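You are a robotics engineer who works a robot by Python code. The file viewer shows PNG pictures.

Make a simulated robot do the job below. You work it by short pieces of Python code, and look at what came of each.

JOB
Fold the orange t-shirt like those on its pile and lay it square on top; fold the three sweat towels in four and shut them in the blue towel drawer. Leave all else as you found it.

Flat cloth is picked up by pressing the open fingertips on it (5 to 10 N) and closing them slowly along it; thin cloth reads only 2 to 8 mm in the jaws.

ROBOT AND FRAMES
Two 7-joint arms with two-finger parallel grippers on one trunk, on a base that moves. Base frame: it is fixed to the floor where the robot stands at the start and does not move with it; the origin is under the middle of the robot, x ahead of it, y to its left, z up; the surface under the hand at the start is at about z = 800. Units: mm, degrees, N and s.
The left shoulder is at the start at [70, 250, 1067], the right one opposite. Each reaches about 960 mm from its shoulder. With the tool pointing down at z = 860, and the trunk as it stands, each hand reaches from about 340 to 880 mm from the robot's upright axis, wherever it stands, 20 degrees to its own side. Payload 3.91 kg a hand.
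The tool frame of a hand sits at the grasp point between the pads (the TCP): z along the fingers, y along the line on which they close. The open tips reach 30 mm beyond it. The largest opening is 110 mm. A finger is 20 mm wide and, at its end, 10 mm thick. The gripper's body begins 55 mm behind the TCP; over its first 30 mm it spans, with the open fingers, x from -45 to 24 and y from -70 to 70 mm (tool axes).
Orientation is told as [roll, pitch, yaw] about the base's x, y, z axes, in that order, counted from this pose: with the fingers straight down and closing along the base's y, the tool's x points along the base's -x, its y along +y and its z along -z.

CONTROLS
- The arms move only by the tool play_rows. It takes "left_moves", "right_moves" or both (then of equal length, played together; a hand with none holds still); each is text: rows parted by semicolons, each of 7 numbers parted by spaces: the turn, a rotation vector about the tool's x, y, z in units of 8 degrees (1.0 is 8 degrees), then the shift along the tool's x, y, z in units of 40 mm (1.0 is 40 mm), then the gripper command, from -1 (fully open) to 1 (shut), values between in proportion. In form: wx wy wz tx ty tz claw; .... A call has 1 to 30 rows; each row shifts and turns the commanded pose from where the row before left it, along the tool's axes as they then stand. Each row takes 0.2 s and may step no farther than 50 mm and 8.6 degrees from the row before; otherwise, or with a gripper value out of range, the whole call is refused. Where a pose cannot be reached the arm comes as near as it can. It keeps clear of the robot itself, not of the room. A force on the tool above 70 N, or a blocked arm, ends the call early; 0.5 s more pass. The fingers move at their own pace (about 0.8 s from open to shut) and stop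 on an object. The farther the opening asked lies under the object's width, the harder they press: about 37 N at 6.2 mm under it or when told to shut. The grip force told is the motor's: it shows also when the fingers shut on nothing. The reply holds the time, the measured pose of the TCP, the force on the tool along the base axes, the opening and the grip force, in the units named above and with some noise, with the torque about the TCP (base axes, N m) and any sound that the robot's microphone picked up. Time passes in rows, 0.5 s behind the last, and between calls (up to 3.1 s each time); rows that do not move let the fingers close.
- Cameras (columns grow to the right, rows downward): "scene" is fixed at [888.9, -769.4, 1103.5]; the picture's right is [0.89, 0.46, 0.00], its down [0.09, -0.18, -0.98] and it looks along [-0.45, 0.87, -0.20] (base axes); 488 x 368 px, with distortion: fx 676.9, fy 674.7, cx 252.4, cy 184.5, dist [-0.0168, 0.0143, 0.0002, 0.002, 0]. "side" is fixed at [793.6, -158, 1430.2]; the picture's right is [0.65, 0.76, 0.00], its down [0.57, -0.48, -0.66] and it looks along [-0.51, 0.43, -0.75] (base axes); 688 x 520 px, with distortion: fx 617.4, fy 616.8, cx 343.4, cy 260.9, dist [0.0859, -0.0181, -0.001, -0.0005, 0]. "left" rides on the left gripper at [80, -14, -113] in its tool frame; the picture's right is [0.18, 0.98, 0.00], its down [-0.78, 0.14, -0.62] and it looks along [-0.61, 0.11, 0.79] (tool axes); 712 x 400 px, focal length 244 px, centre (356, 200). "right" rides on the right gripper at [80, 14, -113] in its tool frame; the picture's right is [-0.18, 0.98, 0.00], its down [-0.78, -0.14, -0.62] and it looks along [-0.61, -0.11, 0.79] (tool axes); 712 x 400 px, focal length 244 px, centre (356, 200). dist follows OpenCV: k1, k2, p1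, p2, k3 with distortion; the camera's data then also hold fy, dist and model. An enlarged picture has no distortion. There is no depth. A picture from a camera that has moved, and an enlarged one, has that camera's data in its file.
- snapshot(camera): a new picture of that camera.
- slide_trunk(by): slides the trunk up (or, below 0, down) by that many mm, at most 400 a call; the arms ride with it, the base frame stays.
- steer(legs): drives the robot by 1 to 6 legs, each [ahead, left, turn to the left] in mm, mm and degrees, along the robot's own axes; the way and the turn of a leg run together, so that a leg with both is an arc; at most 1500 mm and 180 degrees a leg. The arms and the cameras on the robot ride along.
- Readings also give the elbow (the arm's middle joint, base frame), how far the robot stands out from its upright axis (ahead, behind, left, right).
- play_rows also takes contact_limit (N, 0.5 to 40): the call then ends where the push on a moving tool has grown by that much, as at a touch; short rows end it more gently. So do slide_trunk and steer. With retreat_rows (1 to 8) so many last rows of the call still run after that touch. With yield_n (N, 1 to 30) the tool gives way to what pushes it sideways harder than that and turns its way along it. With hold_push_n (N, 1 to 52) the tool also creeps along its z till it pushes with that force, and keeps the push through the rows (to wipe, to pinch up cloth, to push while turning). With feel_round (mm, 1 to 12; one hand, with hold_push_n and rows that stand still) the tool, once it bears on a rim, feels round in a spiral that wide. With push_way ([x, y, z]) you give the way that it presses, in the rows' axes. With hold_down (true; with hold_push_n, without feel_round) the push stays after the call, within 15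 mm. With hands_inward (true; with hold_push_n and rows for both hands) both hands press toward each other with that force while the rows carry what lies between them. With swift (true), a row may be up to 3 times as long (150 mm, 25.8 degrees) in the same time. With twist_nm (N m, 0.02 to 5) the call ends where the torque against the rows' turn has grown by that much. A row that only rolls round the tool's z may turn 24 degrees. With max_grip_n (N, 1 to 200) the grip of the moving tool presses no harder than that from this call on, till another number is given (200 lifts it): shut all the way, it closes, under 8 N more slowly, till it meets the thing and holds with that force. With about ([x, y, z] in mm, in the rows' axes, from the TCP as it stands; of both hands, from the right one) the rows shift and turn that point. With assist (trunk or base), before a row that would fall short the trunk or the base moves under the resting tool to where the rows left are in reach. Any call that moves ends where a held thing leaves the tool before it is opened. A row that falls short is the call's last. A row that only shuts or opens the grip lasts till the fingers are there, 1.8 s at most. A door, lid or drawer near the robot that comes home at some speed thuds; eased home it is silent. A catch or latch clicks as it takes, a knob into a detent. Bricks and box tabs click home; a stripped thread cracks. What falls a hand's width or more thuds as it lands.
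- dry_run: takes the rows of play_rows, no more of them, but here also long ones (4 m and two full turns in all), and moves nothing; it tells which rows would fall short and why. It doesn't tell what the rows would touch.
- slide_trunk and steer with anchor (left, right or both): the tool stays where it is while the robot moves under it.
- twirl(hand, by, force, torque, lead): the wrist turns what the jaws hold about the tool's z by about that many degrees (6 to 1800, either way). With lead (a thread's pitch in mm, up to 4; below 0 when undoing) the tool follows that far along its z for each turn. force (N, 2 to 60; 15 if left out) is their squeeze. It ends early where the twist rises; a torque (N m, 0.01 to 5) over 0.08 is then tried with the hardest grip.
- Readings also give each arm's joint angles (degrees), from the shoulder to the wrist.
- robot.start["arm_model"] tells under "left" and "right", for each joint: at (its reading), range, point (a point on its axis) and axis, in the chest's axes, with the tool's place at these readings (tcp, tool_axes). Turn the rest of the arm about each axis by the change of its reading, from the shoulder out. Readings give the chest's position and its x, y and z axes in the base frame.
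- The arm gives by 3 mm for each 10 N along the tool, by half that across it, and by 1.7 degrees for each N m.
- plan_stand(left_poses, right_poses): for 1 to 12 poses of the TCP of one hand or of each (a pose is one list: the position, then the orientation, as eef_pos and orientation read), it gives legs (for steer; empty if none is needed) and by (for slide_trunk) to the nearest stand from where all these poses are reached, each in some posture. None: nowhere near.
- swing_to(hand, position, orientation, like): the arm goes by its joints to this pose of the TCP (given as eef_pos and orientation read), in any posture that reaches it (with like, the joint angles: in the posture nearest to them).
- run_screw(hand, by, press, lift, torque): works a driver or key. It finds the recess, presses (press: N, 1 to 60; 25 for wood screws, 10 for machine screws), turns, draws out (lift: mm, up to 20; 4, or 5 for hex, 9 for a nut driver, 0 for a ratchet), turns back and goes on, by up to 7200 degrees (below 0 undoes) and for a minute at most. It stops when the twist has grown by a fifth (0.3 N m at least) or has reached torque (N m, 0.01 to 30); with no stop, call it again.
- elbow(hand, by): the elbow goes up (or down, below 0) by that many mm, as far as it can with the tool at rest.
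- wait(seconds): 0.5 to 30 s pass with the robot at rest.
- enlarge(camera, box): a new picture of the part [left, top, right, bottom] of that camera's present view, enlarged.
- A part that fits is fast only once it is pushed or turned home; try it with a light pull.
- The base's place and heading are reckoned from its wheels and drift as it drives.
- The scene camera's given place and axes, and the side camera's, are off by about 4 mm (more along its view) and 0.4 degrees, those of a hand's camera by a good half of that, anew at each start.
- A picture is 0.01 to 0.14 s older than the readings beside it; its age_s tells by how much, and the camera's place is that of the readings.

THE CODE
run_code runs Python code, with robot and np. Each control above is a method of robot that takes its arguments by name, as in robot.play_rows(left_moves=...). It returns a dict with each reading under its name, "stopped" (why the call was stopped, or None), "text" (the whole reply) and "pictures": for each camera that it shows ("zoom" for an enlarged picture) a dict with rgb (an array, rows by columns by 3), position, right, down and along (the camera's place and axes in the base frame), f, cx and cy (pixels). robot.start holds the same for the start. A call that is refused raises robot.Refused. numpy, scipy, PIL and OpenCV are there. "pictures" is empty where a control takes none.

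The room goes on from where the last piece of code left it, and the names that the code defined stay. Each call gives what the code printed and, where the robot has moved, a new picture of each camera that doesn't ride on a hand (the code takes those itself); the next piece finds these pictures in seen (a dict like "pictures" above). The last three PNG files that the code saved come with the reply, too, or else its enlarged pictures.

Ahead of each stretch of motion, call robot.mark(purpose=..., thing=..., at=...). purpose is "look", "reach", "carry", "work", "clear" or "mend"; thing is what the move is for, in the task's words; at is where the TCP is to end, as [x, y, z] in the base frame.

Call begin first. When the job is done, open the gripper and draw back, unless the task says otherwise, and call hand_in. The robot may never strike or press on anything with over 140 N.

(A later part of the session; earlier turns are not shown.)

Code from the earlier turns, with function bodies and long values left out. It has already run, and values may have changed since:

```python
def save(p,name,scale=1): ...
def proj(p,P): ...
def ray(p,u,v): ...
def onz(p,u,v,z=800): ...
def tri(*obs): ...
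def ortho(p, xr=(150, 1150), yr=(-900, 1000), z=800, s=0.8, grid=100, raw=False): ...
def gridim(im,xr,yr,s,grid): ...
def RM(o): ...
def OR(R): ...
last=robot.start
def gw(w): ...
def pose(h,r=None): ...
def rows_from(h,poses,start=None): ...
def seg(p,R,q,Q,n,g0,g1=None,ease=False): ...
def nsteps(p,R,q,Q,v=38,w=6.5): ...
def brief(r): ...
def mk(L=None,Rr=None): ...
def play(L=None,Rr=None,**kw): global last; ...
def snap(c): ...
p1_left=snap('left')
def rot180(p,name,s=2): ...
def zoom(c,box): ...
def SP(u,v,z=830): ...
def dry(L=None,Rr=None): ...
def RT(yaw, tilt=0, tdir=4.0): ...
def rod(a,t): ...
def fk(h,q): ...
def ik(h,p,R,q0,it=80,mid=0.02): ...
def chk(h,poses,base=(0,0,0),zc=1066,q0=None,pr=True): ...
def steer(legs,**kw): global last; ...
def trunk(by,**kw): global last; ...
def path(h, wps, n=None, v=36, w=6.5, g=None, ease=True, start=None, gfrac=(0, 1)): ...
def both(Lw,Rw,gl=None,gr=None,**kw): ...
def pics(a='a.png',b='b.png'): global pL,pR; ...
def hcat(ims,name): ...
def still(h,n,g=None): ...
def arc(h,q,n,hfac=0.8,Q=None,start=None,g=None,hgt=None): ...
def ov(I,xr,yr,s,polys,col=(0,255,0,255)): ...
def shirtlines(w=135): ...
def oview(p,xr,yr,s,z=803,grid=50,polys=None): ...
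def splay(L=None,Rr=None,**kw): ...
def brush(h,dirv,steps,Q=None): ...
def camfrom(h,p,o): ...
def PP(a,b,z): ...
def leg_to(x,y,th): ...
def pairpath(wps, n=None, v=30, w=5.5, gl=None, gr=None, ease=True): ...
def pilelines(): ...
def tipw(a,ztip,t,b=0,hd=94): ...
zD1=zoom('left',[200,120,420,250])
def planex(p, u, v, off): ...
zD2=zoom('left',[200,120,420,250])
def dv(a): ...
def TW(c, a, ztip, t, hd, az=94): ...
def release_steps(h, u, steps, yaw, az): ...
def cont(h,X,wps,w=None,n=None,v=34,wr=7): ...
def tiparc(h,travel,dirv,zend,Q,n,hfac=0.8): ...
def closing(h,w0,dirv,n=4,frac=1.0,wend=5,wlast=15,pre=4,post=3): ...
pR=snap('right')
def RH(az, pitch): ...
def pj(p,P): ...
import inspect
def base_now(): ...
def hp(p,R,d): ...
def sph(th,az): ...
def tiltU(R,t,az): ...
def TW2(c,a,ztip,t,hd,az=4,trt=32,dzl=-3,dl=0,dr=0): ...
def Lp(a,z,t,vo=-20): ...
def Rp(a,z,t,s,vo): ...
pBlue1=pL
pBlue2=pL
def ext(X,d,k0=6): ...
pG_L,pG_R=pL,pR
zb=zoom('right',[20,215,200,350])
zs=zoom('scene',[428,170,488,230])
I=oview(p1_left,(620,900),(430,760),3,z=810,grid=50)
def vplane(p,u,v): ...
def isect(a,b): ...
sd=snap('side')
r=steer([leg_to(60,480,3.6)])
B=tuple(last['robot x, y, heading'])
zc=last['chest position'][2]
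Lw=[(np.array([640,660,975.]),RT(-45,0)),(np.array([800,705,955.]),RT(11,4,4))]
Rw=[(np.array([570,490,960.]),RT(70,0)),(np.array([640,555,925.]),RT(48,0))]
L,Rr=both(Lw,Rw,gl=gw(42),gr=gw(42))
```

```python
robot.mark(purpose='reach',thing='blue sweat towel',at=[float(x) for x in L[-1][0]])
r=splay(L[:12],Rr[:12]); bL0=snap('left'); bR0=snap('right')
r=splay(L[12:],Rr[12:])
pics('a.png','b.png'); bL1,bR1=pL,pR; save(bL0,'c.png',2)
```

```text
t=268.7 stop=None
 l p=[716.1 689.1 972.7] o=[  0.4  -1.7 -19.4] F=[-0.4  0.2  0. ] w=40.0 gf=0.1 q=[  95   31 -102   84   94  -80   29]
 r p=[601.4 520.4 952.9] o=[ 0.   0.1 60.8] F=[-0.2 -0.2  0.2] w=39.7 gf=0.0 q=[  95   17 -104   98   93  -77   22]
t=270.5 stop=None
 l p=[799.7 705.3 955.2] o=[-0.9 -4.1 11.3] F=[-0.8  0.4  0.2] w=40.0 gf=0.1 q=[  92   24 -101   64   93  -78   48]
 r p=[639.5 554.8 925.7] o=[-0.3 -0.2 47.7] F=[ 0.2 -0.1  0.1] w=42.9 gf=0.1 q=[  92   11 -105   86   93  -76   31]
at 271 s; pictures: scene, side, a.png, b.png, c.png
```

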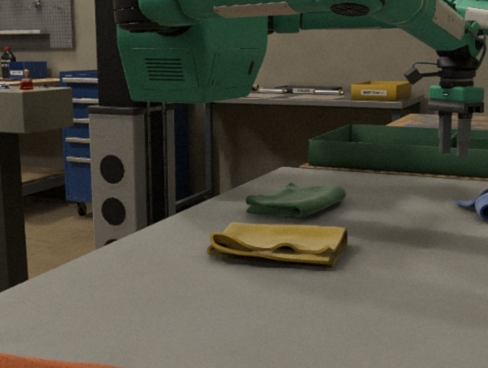

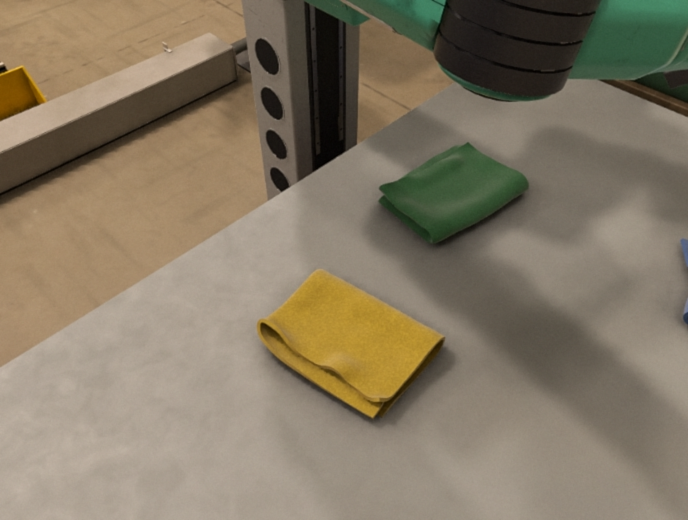

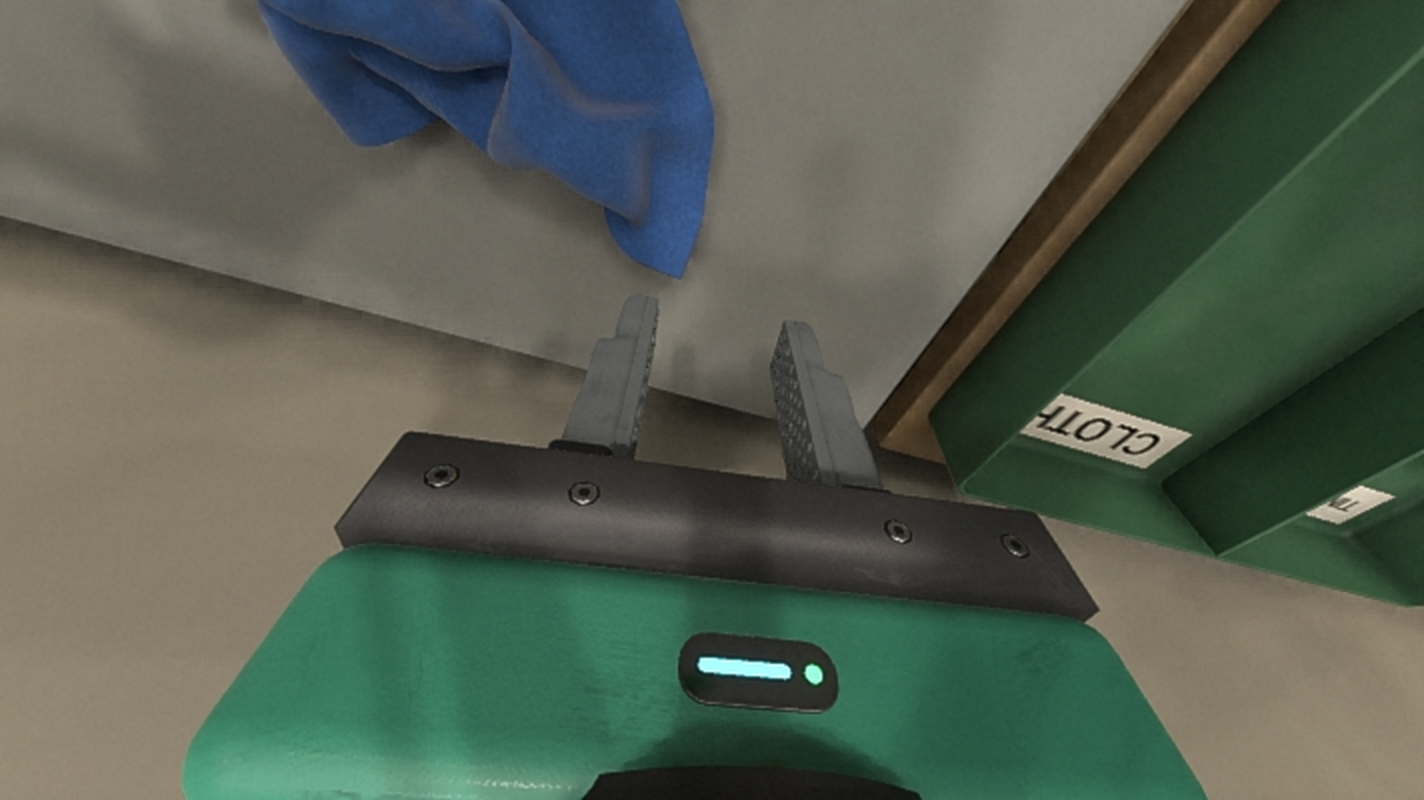

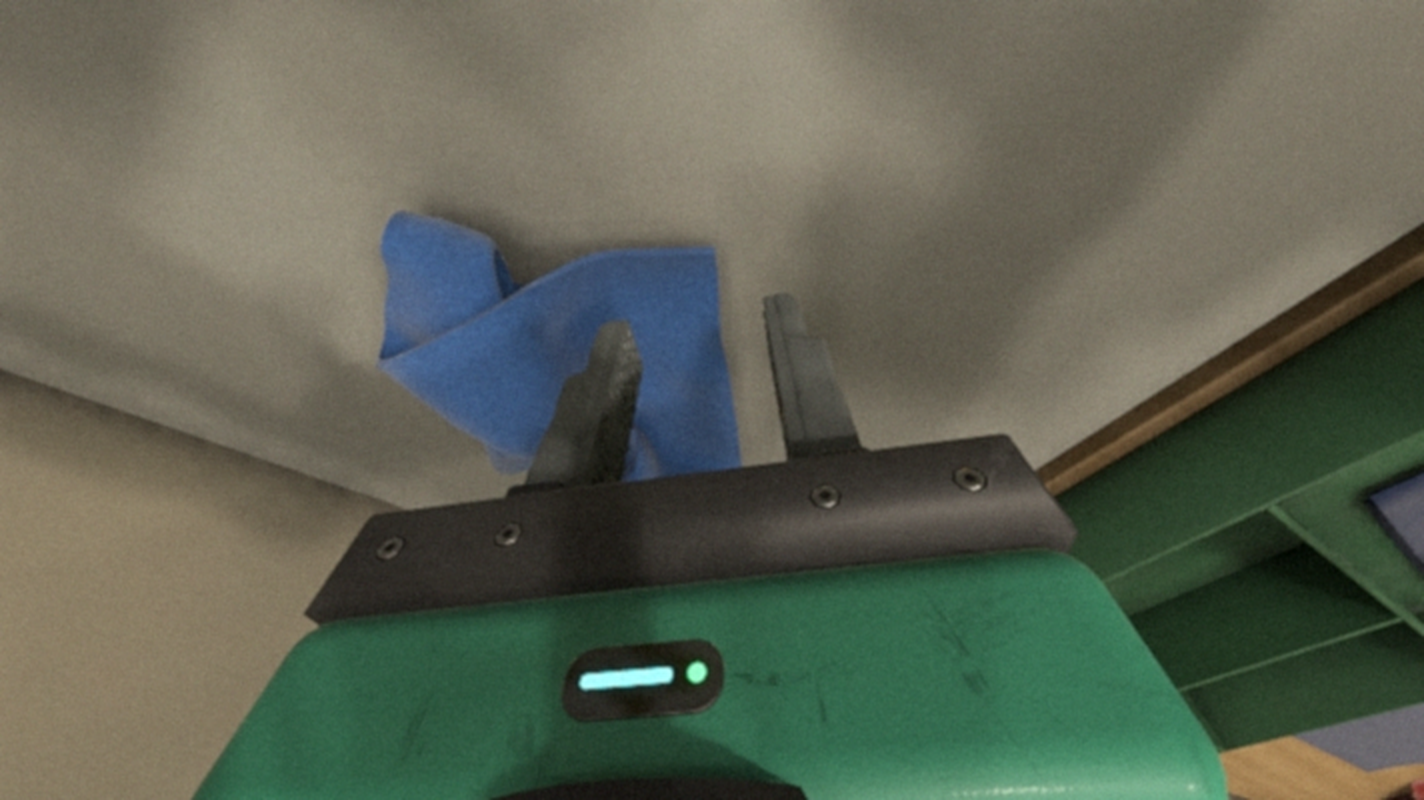

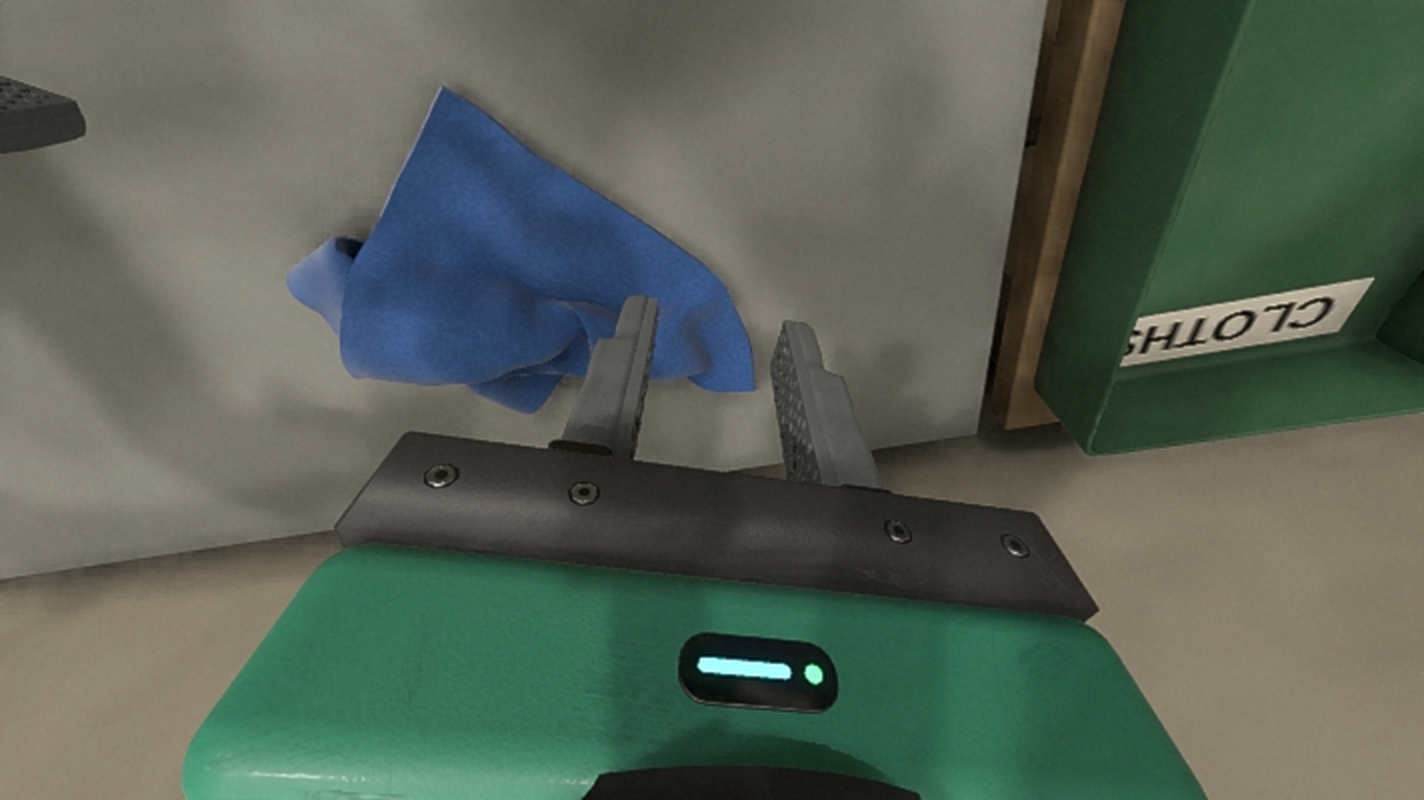

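```python
B2,e=tri((bL0,755/2,390/2),(bL1,682/2,279/2)); print('B2',B2,e,onz(bL1,682/2,279/2,803))
B1,e=tri((bL0,443/2,86/2),(bR1,714/2,248/2)); print('B1',B1,e)
za=zoom('left',[230,20,390,160]); save(za,'b.png',1.8)
A=oview(bL0,(600,960),(430,800),1.8,z=804); Bq=oview(bL1,(600,960),(430,800),1.8,z=804); C=oview(bR1,(600,960),(430,800),1.8,z=804); hcat([A,Bq,C],'a.png')
pts=[onz(bL0,u/2,v/2,z) for u,v,z in [(443,86,818),(520,142,806),(610,200,803),(700,260,803),(730,292,803),(750,345,803),(755,390,803)]]
print(np.round(pts)); print(sum(np.linalg.norm(pts[i+1]-pts[i]) for i in range(len(pts)-1)))
print('wall',onz(bL1,500/2,345/2,800),onz(bL1,760/2,415/2,800),onz(bL1,0,217/2,800))
```

```text
B2 [841.6875076  699.22951986 824.55515313] [0.9794502181007716, 0.9794502181006266] [853.66023025 702.37431217 803.        ]
B1 [647.031999   562.42559973 793.08421525] [1.3716428660251456, 1.3716428660253828]
[[645. 575. 818.]
 [674. 596. 806.]
 [710. 632. 803.]
 [753. 676. 803.]
 [777. 691. 803.]
 [819. 699. 803.]
 [859. 698. 803.]]
261.08918725025677
wall [947.4222016  605.67493011 800.        ] [938.31763305 792.70603368 800.        ] [965.54873793 331.81762918 800.        ]
at 271 s; pictures: b.png
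```

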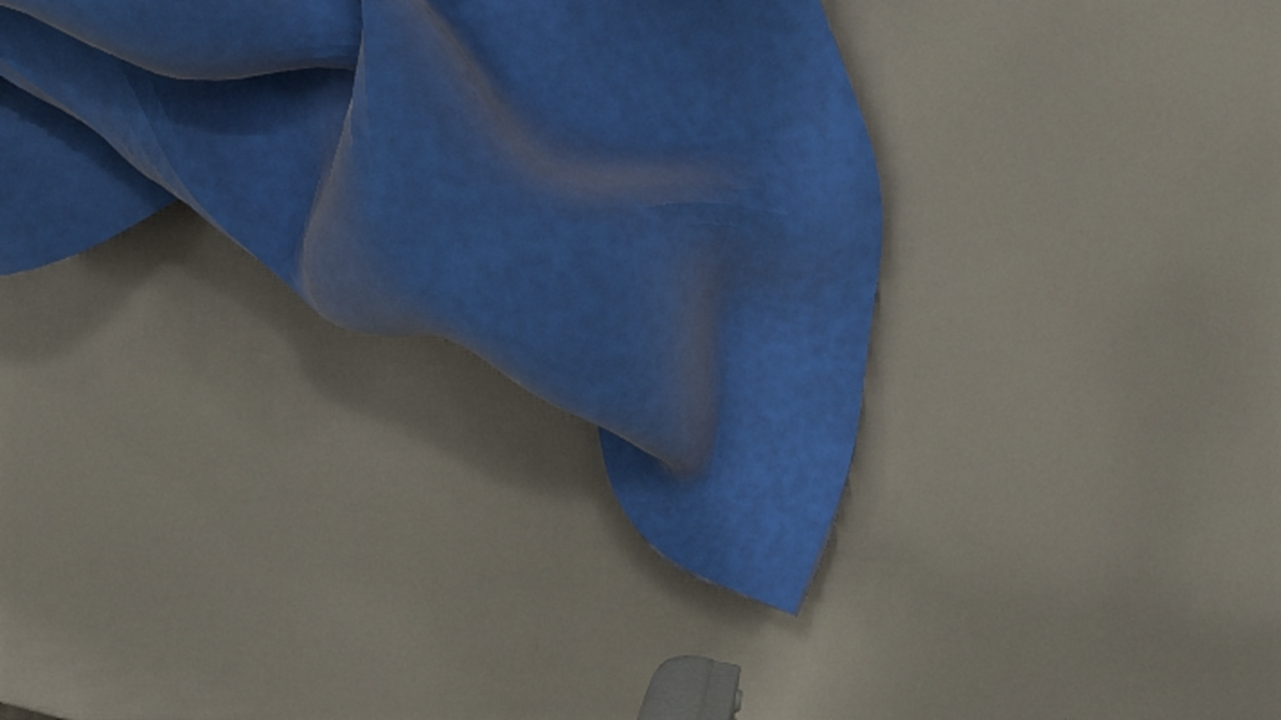

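View /tmp/a.png

```text
The path /tmp/a.png does not exist. Please provide a valid path.
```

```python
import os; print(os.getcwd())
A=oview(bL0,(600,900),(500,760),2.4,z=810); Bq=oview(bL1,(600,900),(500,760),2.4,z=810); C=oview(bR1,(600,900),(500,760),2.4,z=810); hcat([A,Bq,C],'d.png')
zr=zoom('right',[270,90,410,230]); save(zr,'e.png',1.6)
zs=zoom('scene',[438,180,488,225]); save(zs,'f.png',1.6)
```

```text
/workdir/runs/start0
at 271 s; pictures: d.png, e.png, f.png
```

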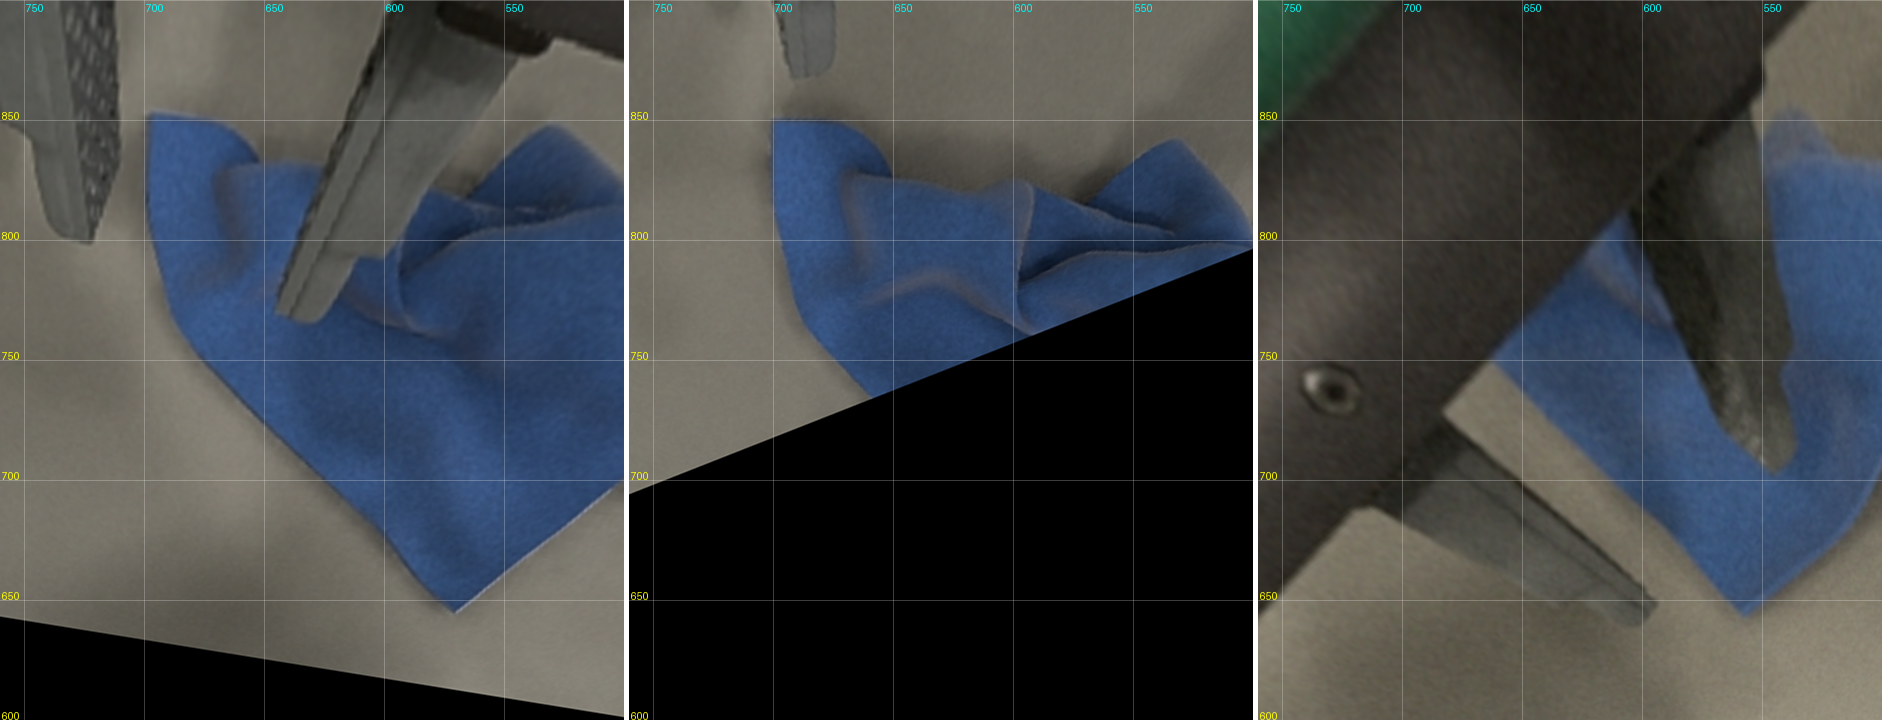

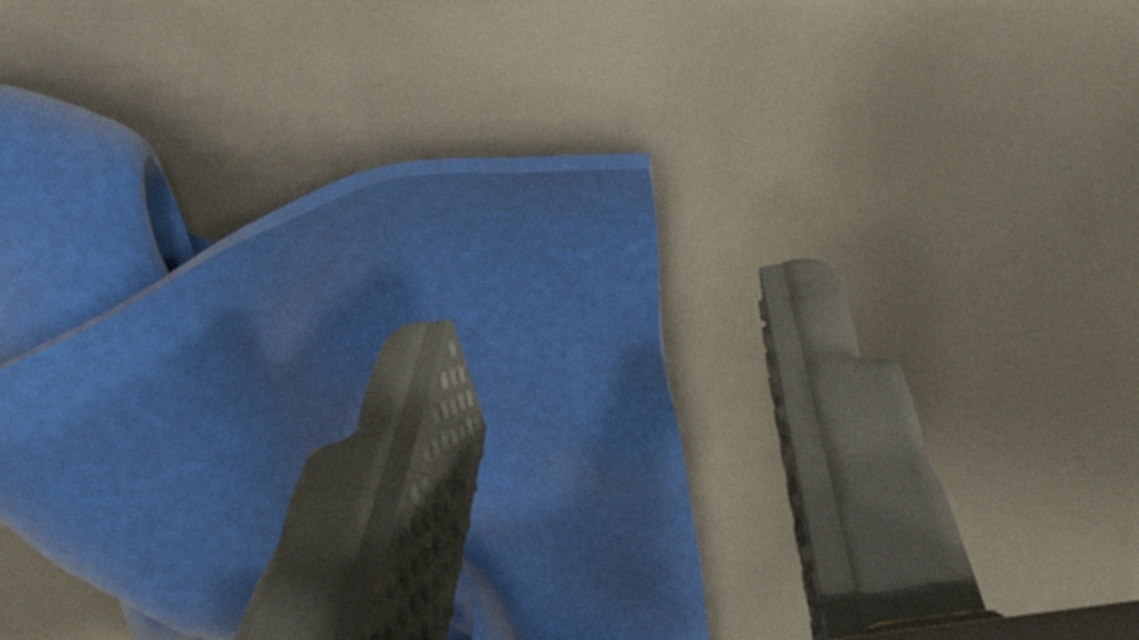

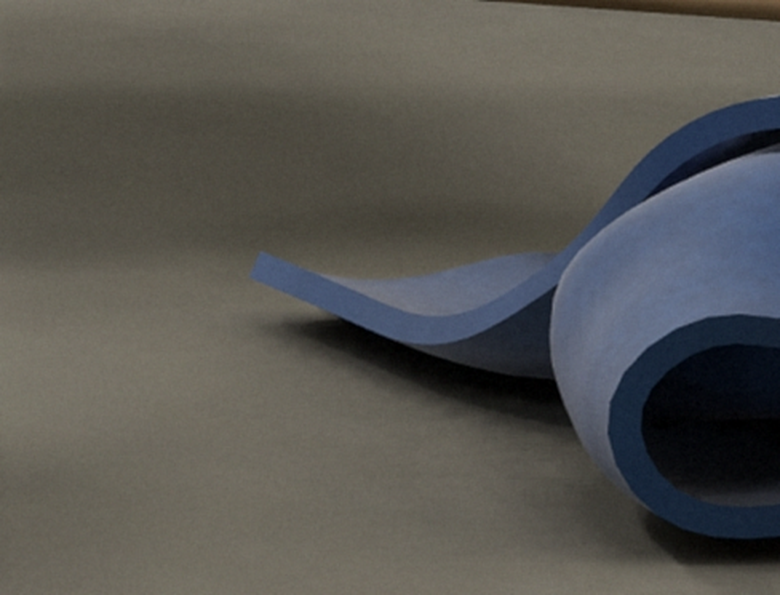

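```python
QL=tiltU(RT(3,3,3),5,273); QR=RT(44,5,-46)
tl=np.array([835,688,807.]); tr=np.array([665,558.5,805.])
Lw=[hp(tl+[-8,4,60],QL,30),hp(tl+[0,0,20],QL,30),hp(tl,QL,30)]; Rw=[hp(tr+[-5,0,55],QR,30),hp(tr+[0,0,20],QR,30),hp(tr,QR,30)]
L,Rr=both(Lw,Rw,gl=gw(36),gr=gw(38),v=22)
robot.mark(purpose='reach',thing='blue sweat towel',at=[float(x) for x in L[-1][0]])
r=splay(L,Rr)
pics('a.png','b.png')
```

```text
t=272.5 stop=None
 l p=[834.  690.6 836.4] o=[-4.8 -2.7  3. ] F=[-0.6  0.4  0.7] w=37.1 gf=0.1 q=[ 80  14 -99  43  95 -70  28]
 r p=[663.1 560.4 834.2] o=[-4.6  0.1 44.4] F=[0.  0.1 0.2] w=36.8 gf=0.1 q=[  86    6 -110   76   86  -71   32]
at 273 s; pictures: scene, side, a.png, b.png
```

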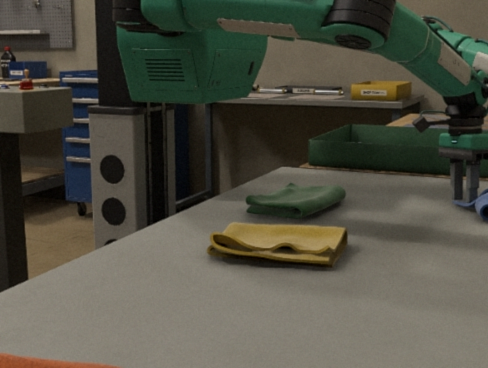

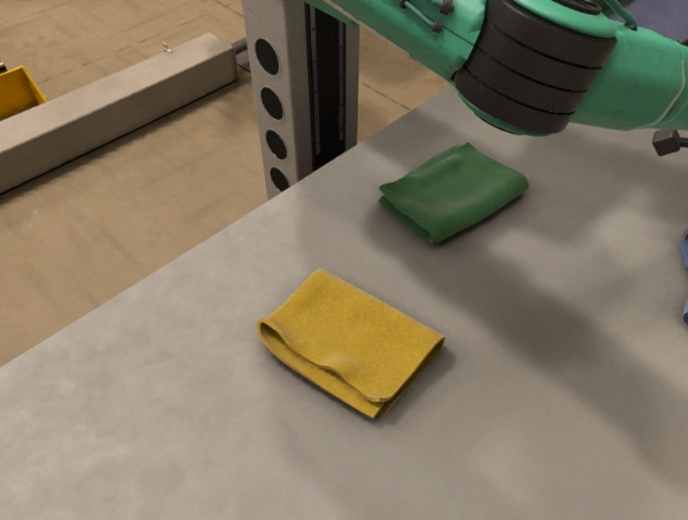

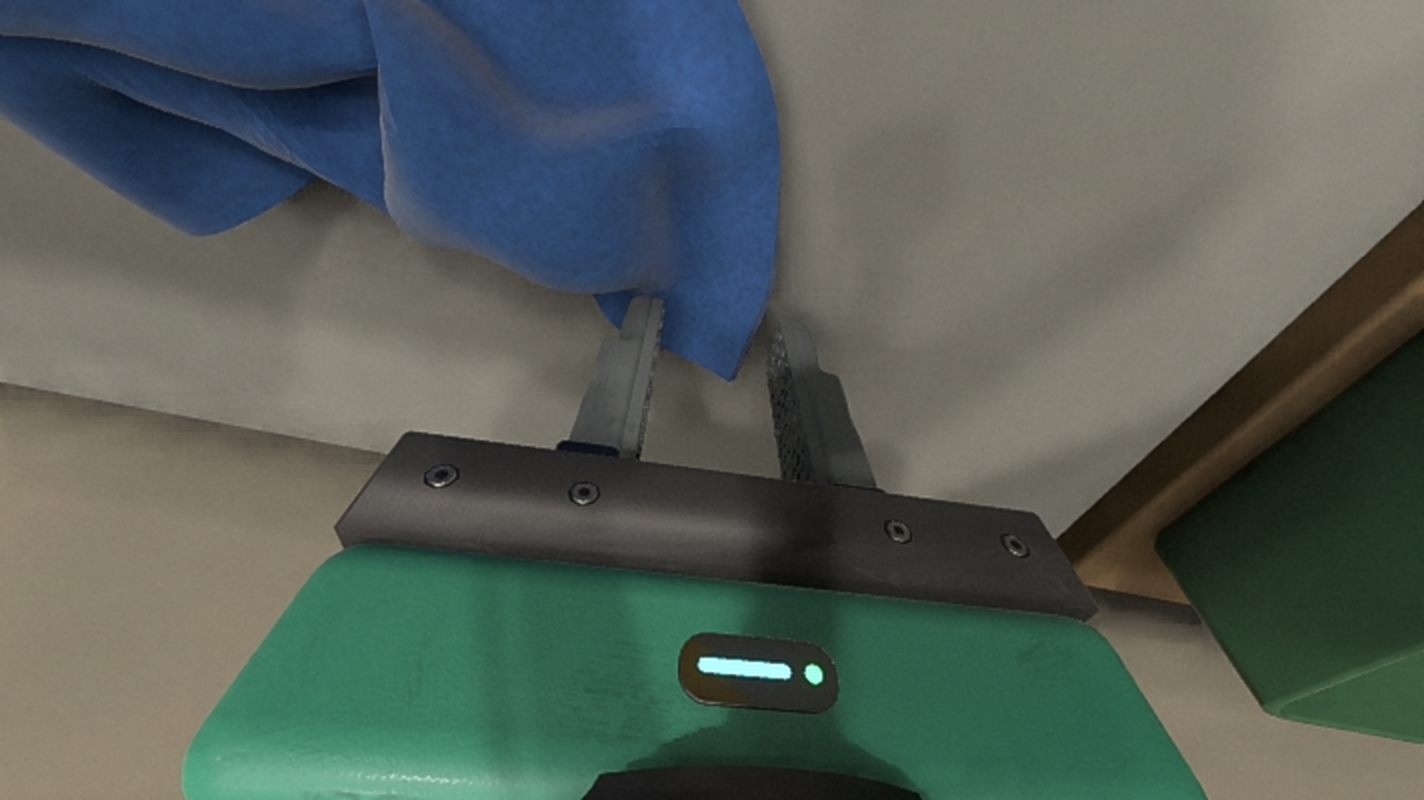

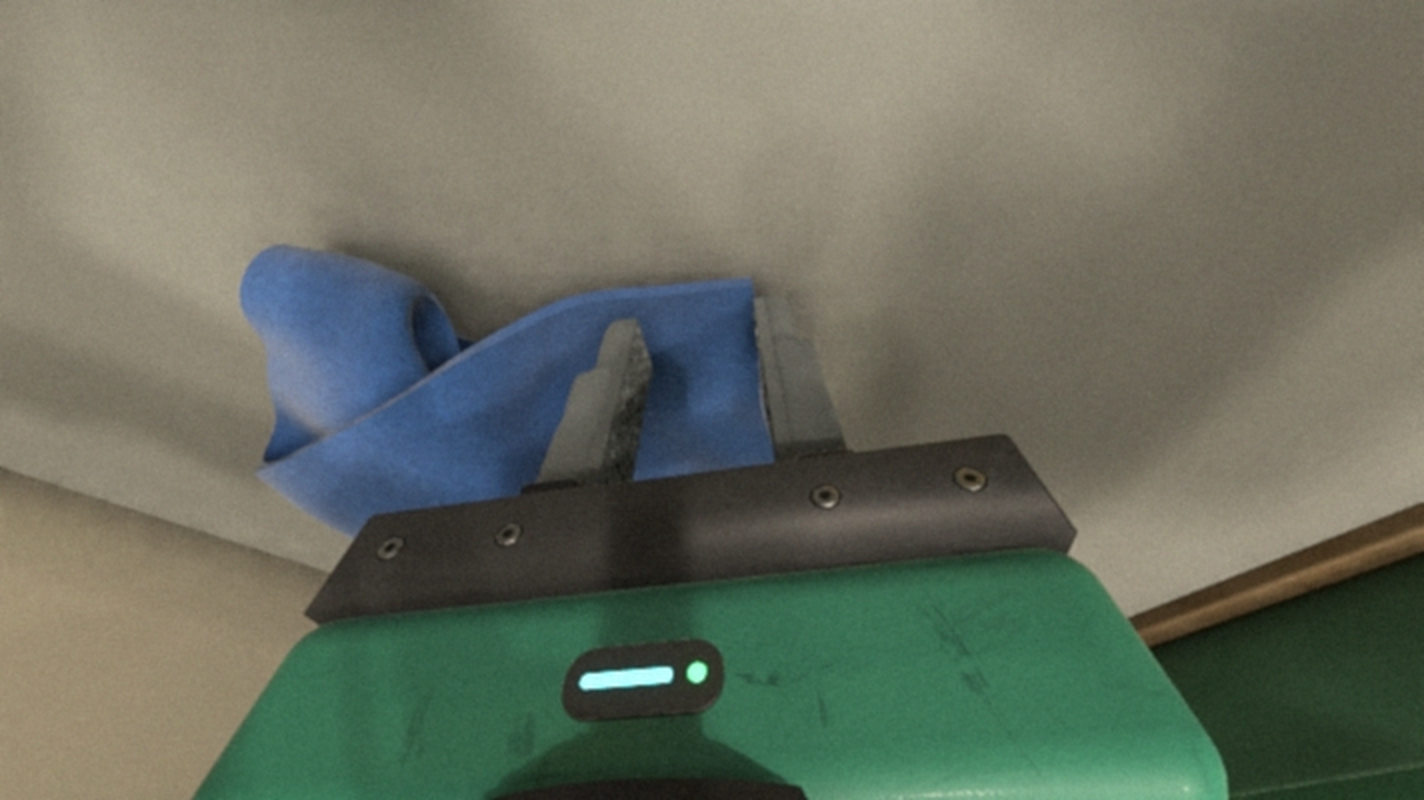

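```python
r=splay(closing('left',37,dv(273),wend=4),closing('right',37,dv(-46),wend=4),hold_push_n=7)
pics('a.png','b.png')
```

```text
t=280.2 stop=None
 l p=[835.  673.5 831.1] o=[-5.  -2.9  3.1] F=[-0.6  1.9  7.2] w=6.1 gf=12.1 q=[ 79  12 -98  41  94 -70  28]
 r p=[674.6 548.8 827.7] o=[-4.8  0.  44.3] F=[-1.   1.4  6.3] w=5.8 gf=7.6 q=[  85    7 -110   75   86  -71   30]
at 280 s; pictures: scene, side, a.png, b.png
```

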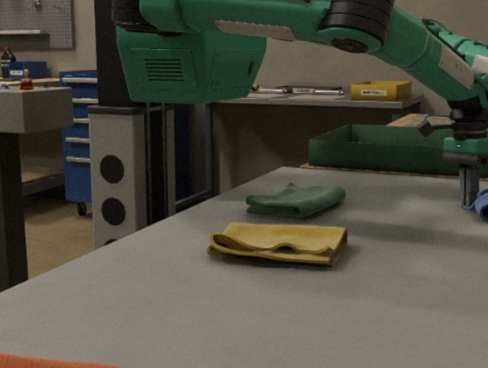

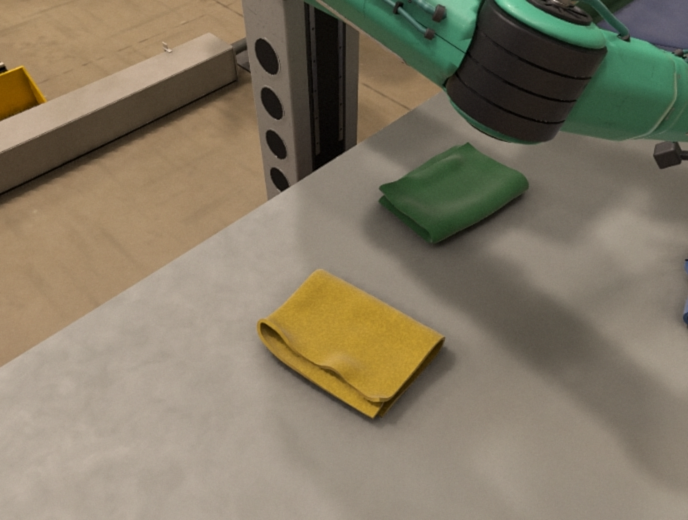

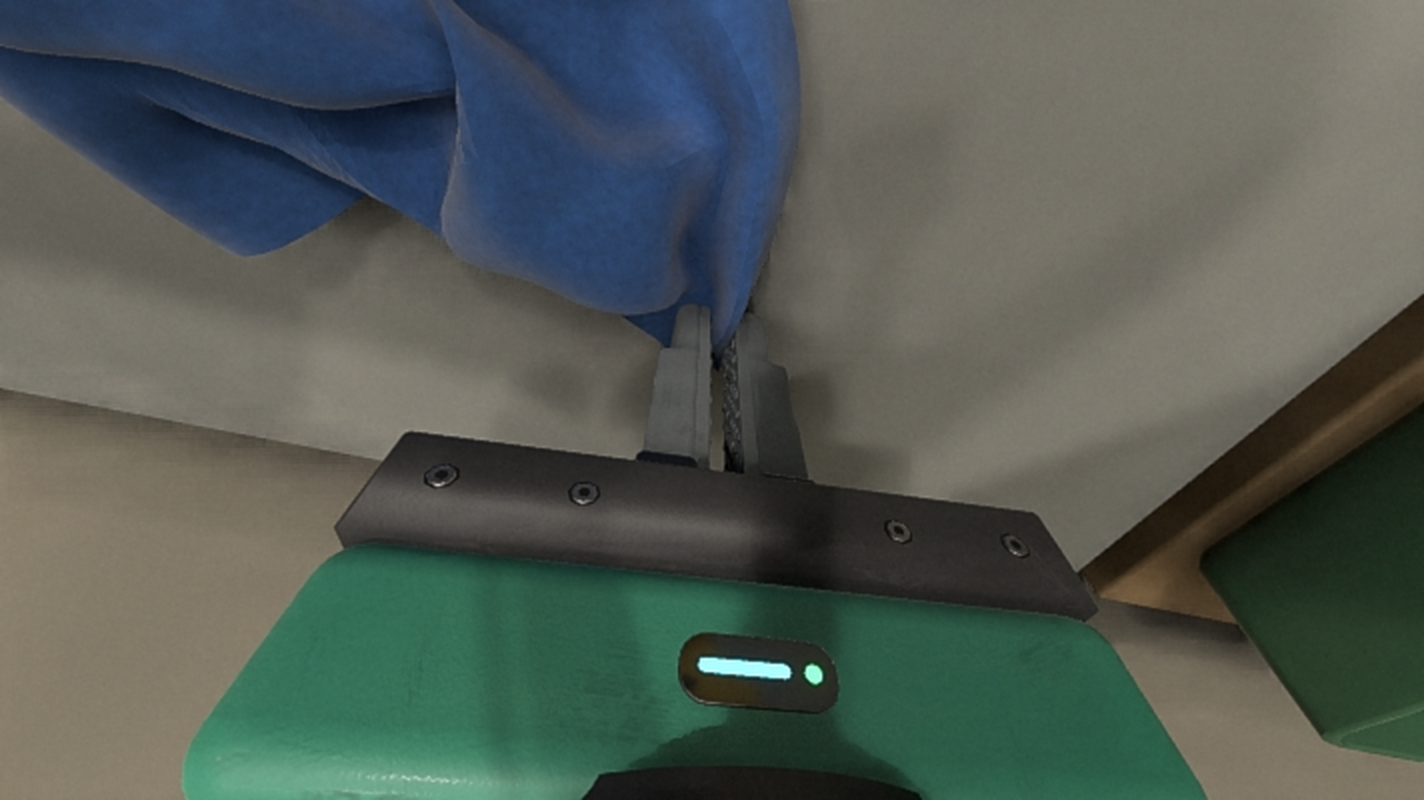

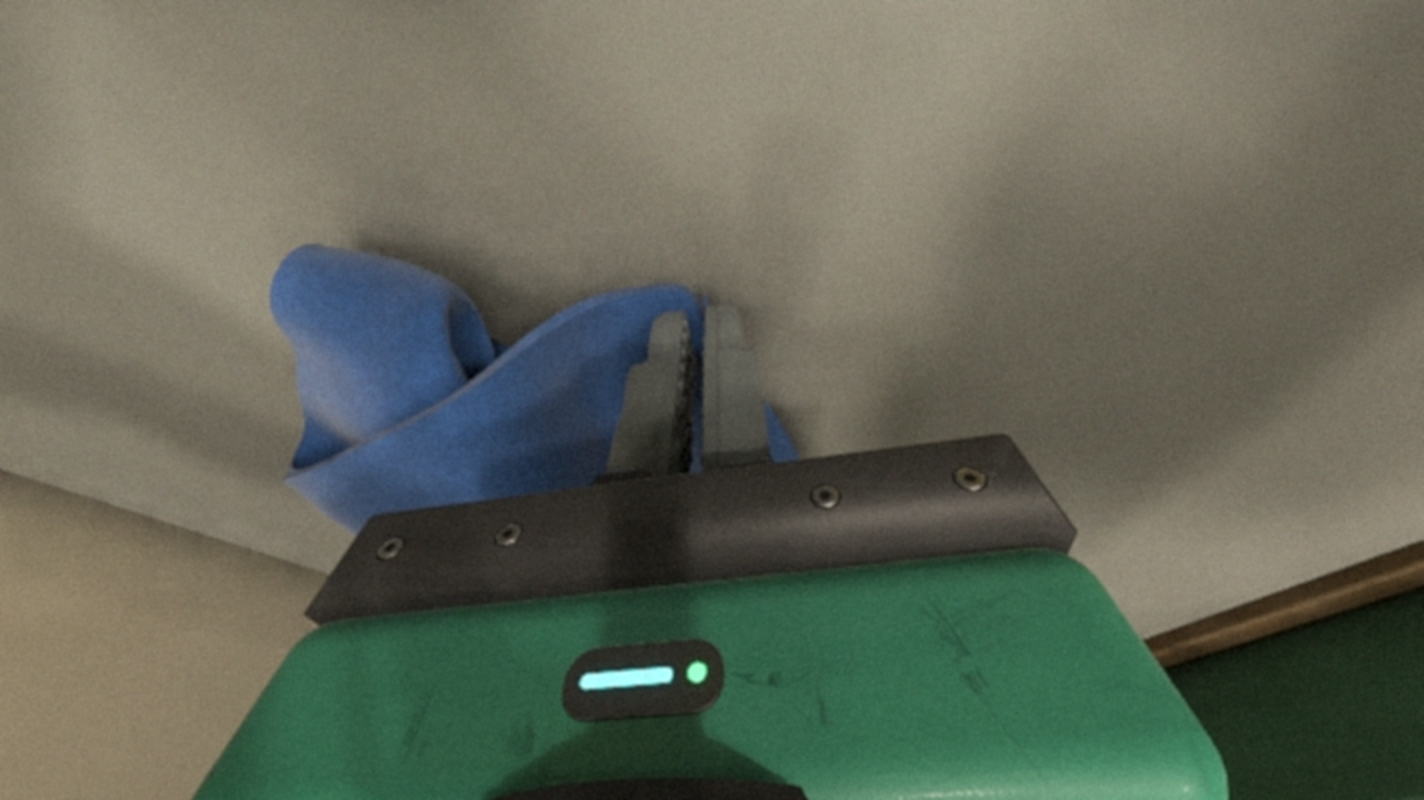

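```python
pl,_=pose('left');pr,_=pose('right'); c0=(pl+pr)/2; print(c0,np.linalg.norm(pl-pr))
wps=[(c0+[-2,0,45],38,104,RT(12,2,-60),RT(42,2,-50)),
     (np.array([735,590,1010.]),30,108,RT(26,0),RT(32,0)),
     (np.array([690,580,1150.]),16,110,RT(16,0),RT(16,0)),
     (np.array([616,582,1228.]),4,110,RT(4,0),RT(4,0))]
L,Rr=pairpath(wps,v=28)
print(len(L),dry(L,Rr))
robot.mark(purpose='work',thing='blue sweat towel',at=[float(x) for x in L[-1][0]])
r=splay(L,Rr)
pics('a.png','b.png')
z1=zoom('scene',[300,0,488,230]); save(z1,'c.png',2)
```

```text
[754.8  611.15 829.4 ] 203.19894192637915
20 every row is in reach
t=285.4 stop=None
 l p=[ 724.9  586.8 1225.2] o=[0.1 0.  3.9] F=[ 0.1  0.  -0.2] w=3.8 gf=36.7 q=[ 110   15  -89   67  105 -103   53]
 r p=[ 507.6  572.1 1225.3] o=[0.3 0.1 3.9] F=[0.4 0.1 0.1] w=2.6 gf=37.2 q=[118  11 -88  98 118 -93  88]
at 287 s; pictures: scene, side, a.png, b.png, c.png
```

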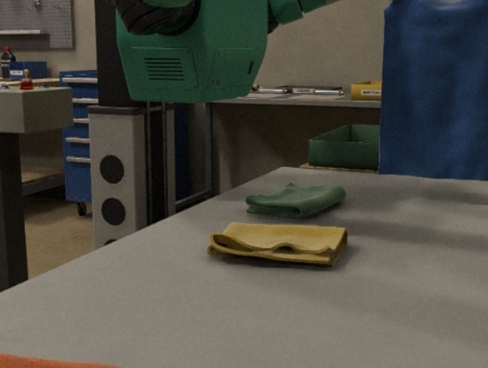

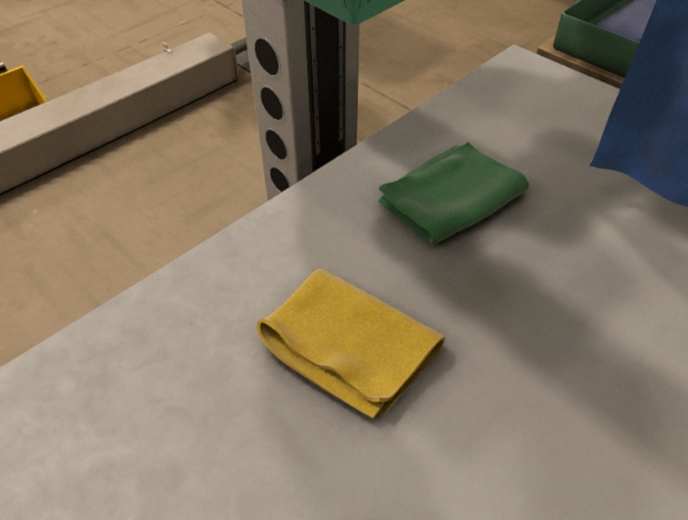

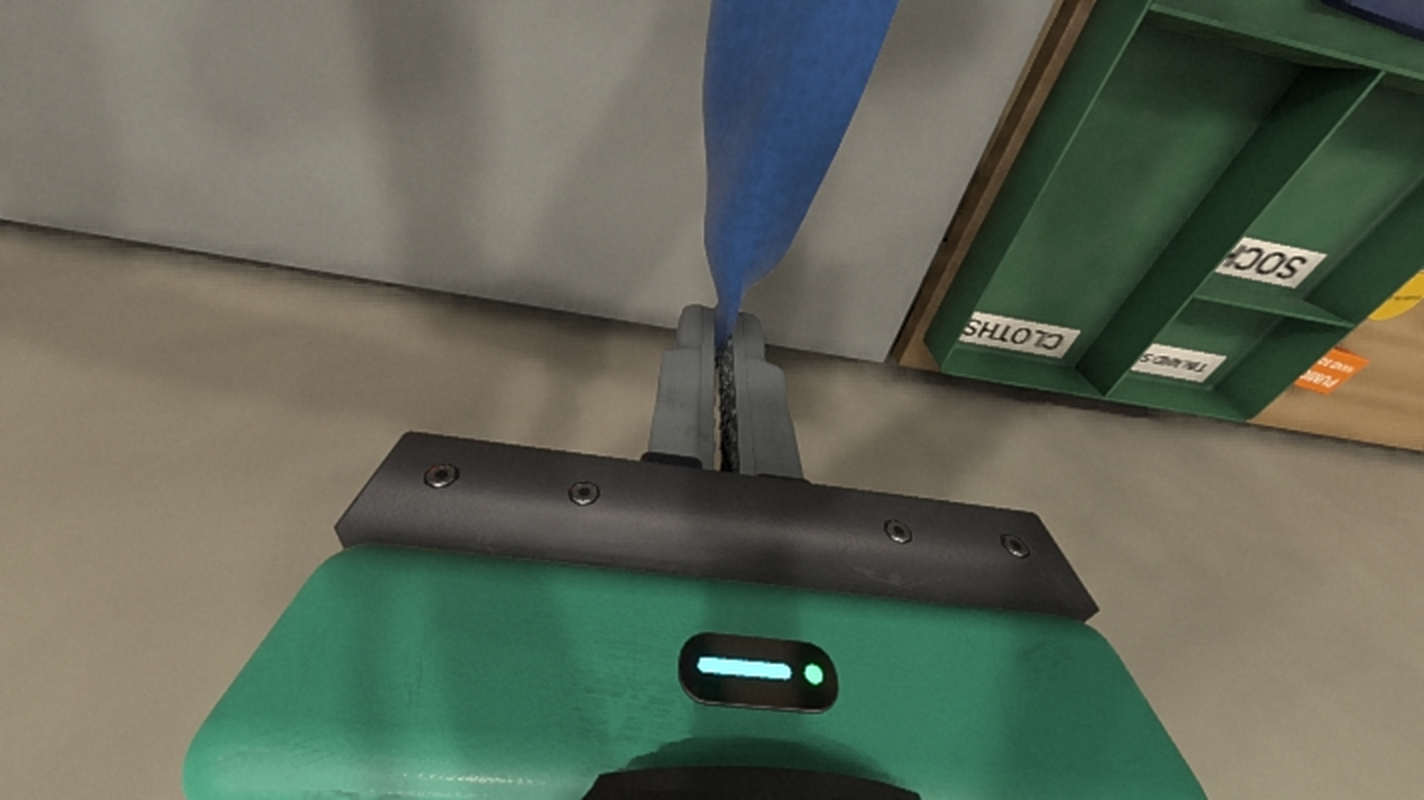

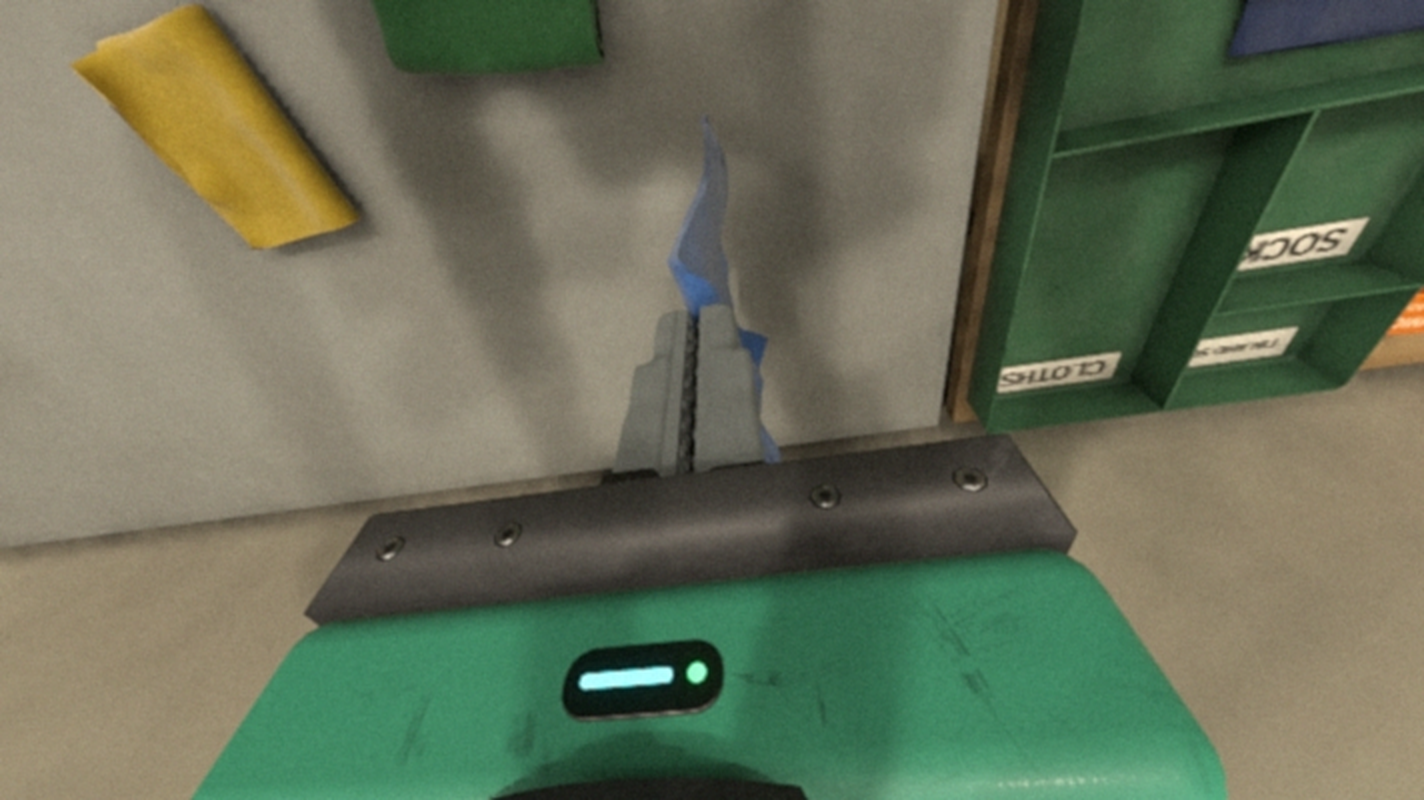

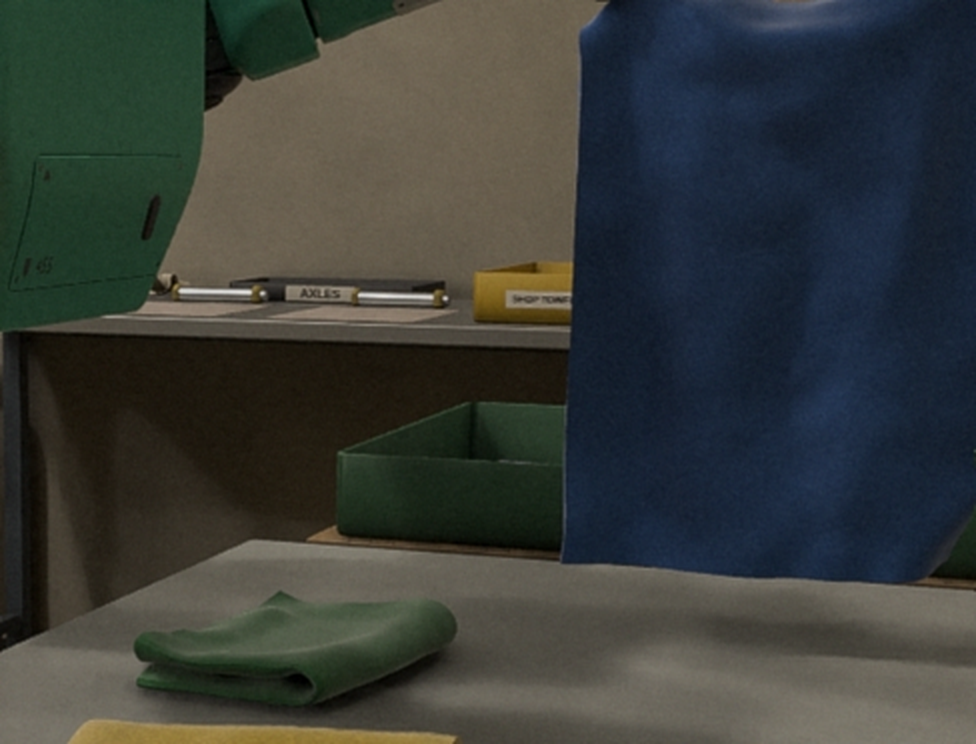

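```python
z1=zoom('scene',[428,130,488,190]); save(z1,'a.png',2)
z2=zoom('right',[320,40,420,240]); save(z2,'b.png',2)
z3=zoom('left',[320,0,470,180]); save(z3,'c.png',2)
sc=snap('scene'); sd=snap('side')
print(tri((sc,378.5,173.5),(sd,591,165)))
```

```text
(array([490.45438945, 560.89049059, 850.73452183]), [1.2817434636521972, 1.2817434636524485])
at 290 s; pictures: a.png, b.png, c.png
```

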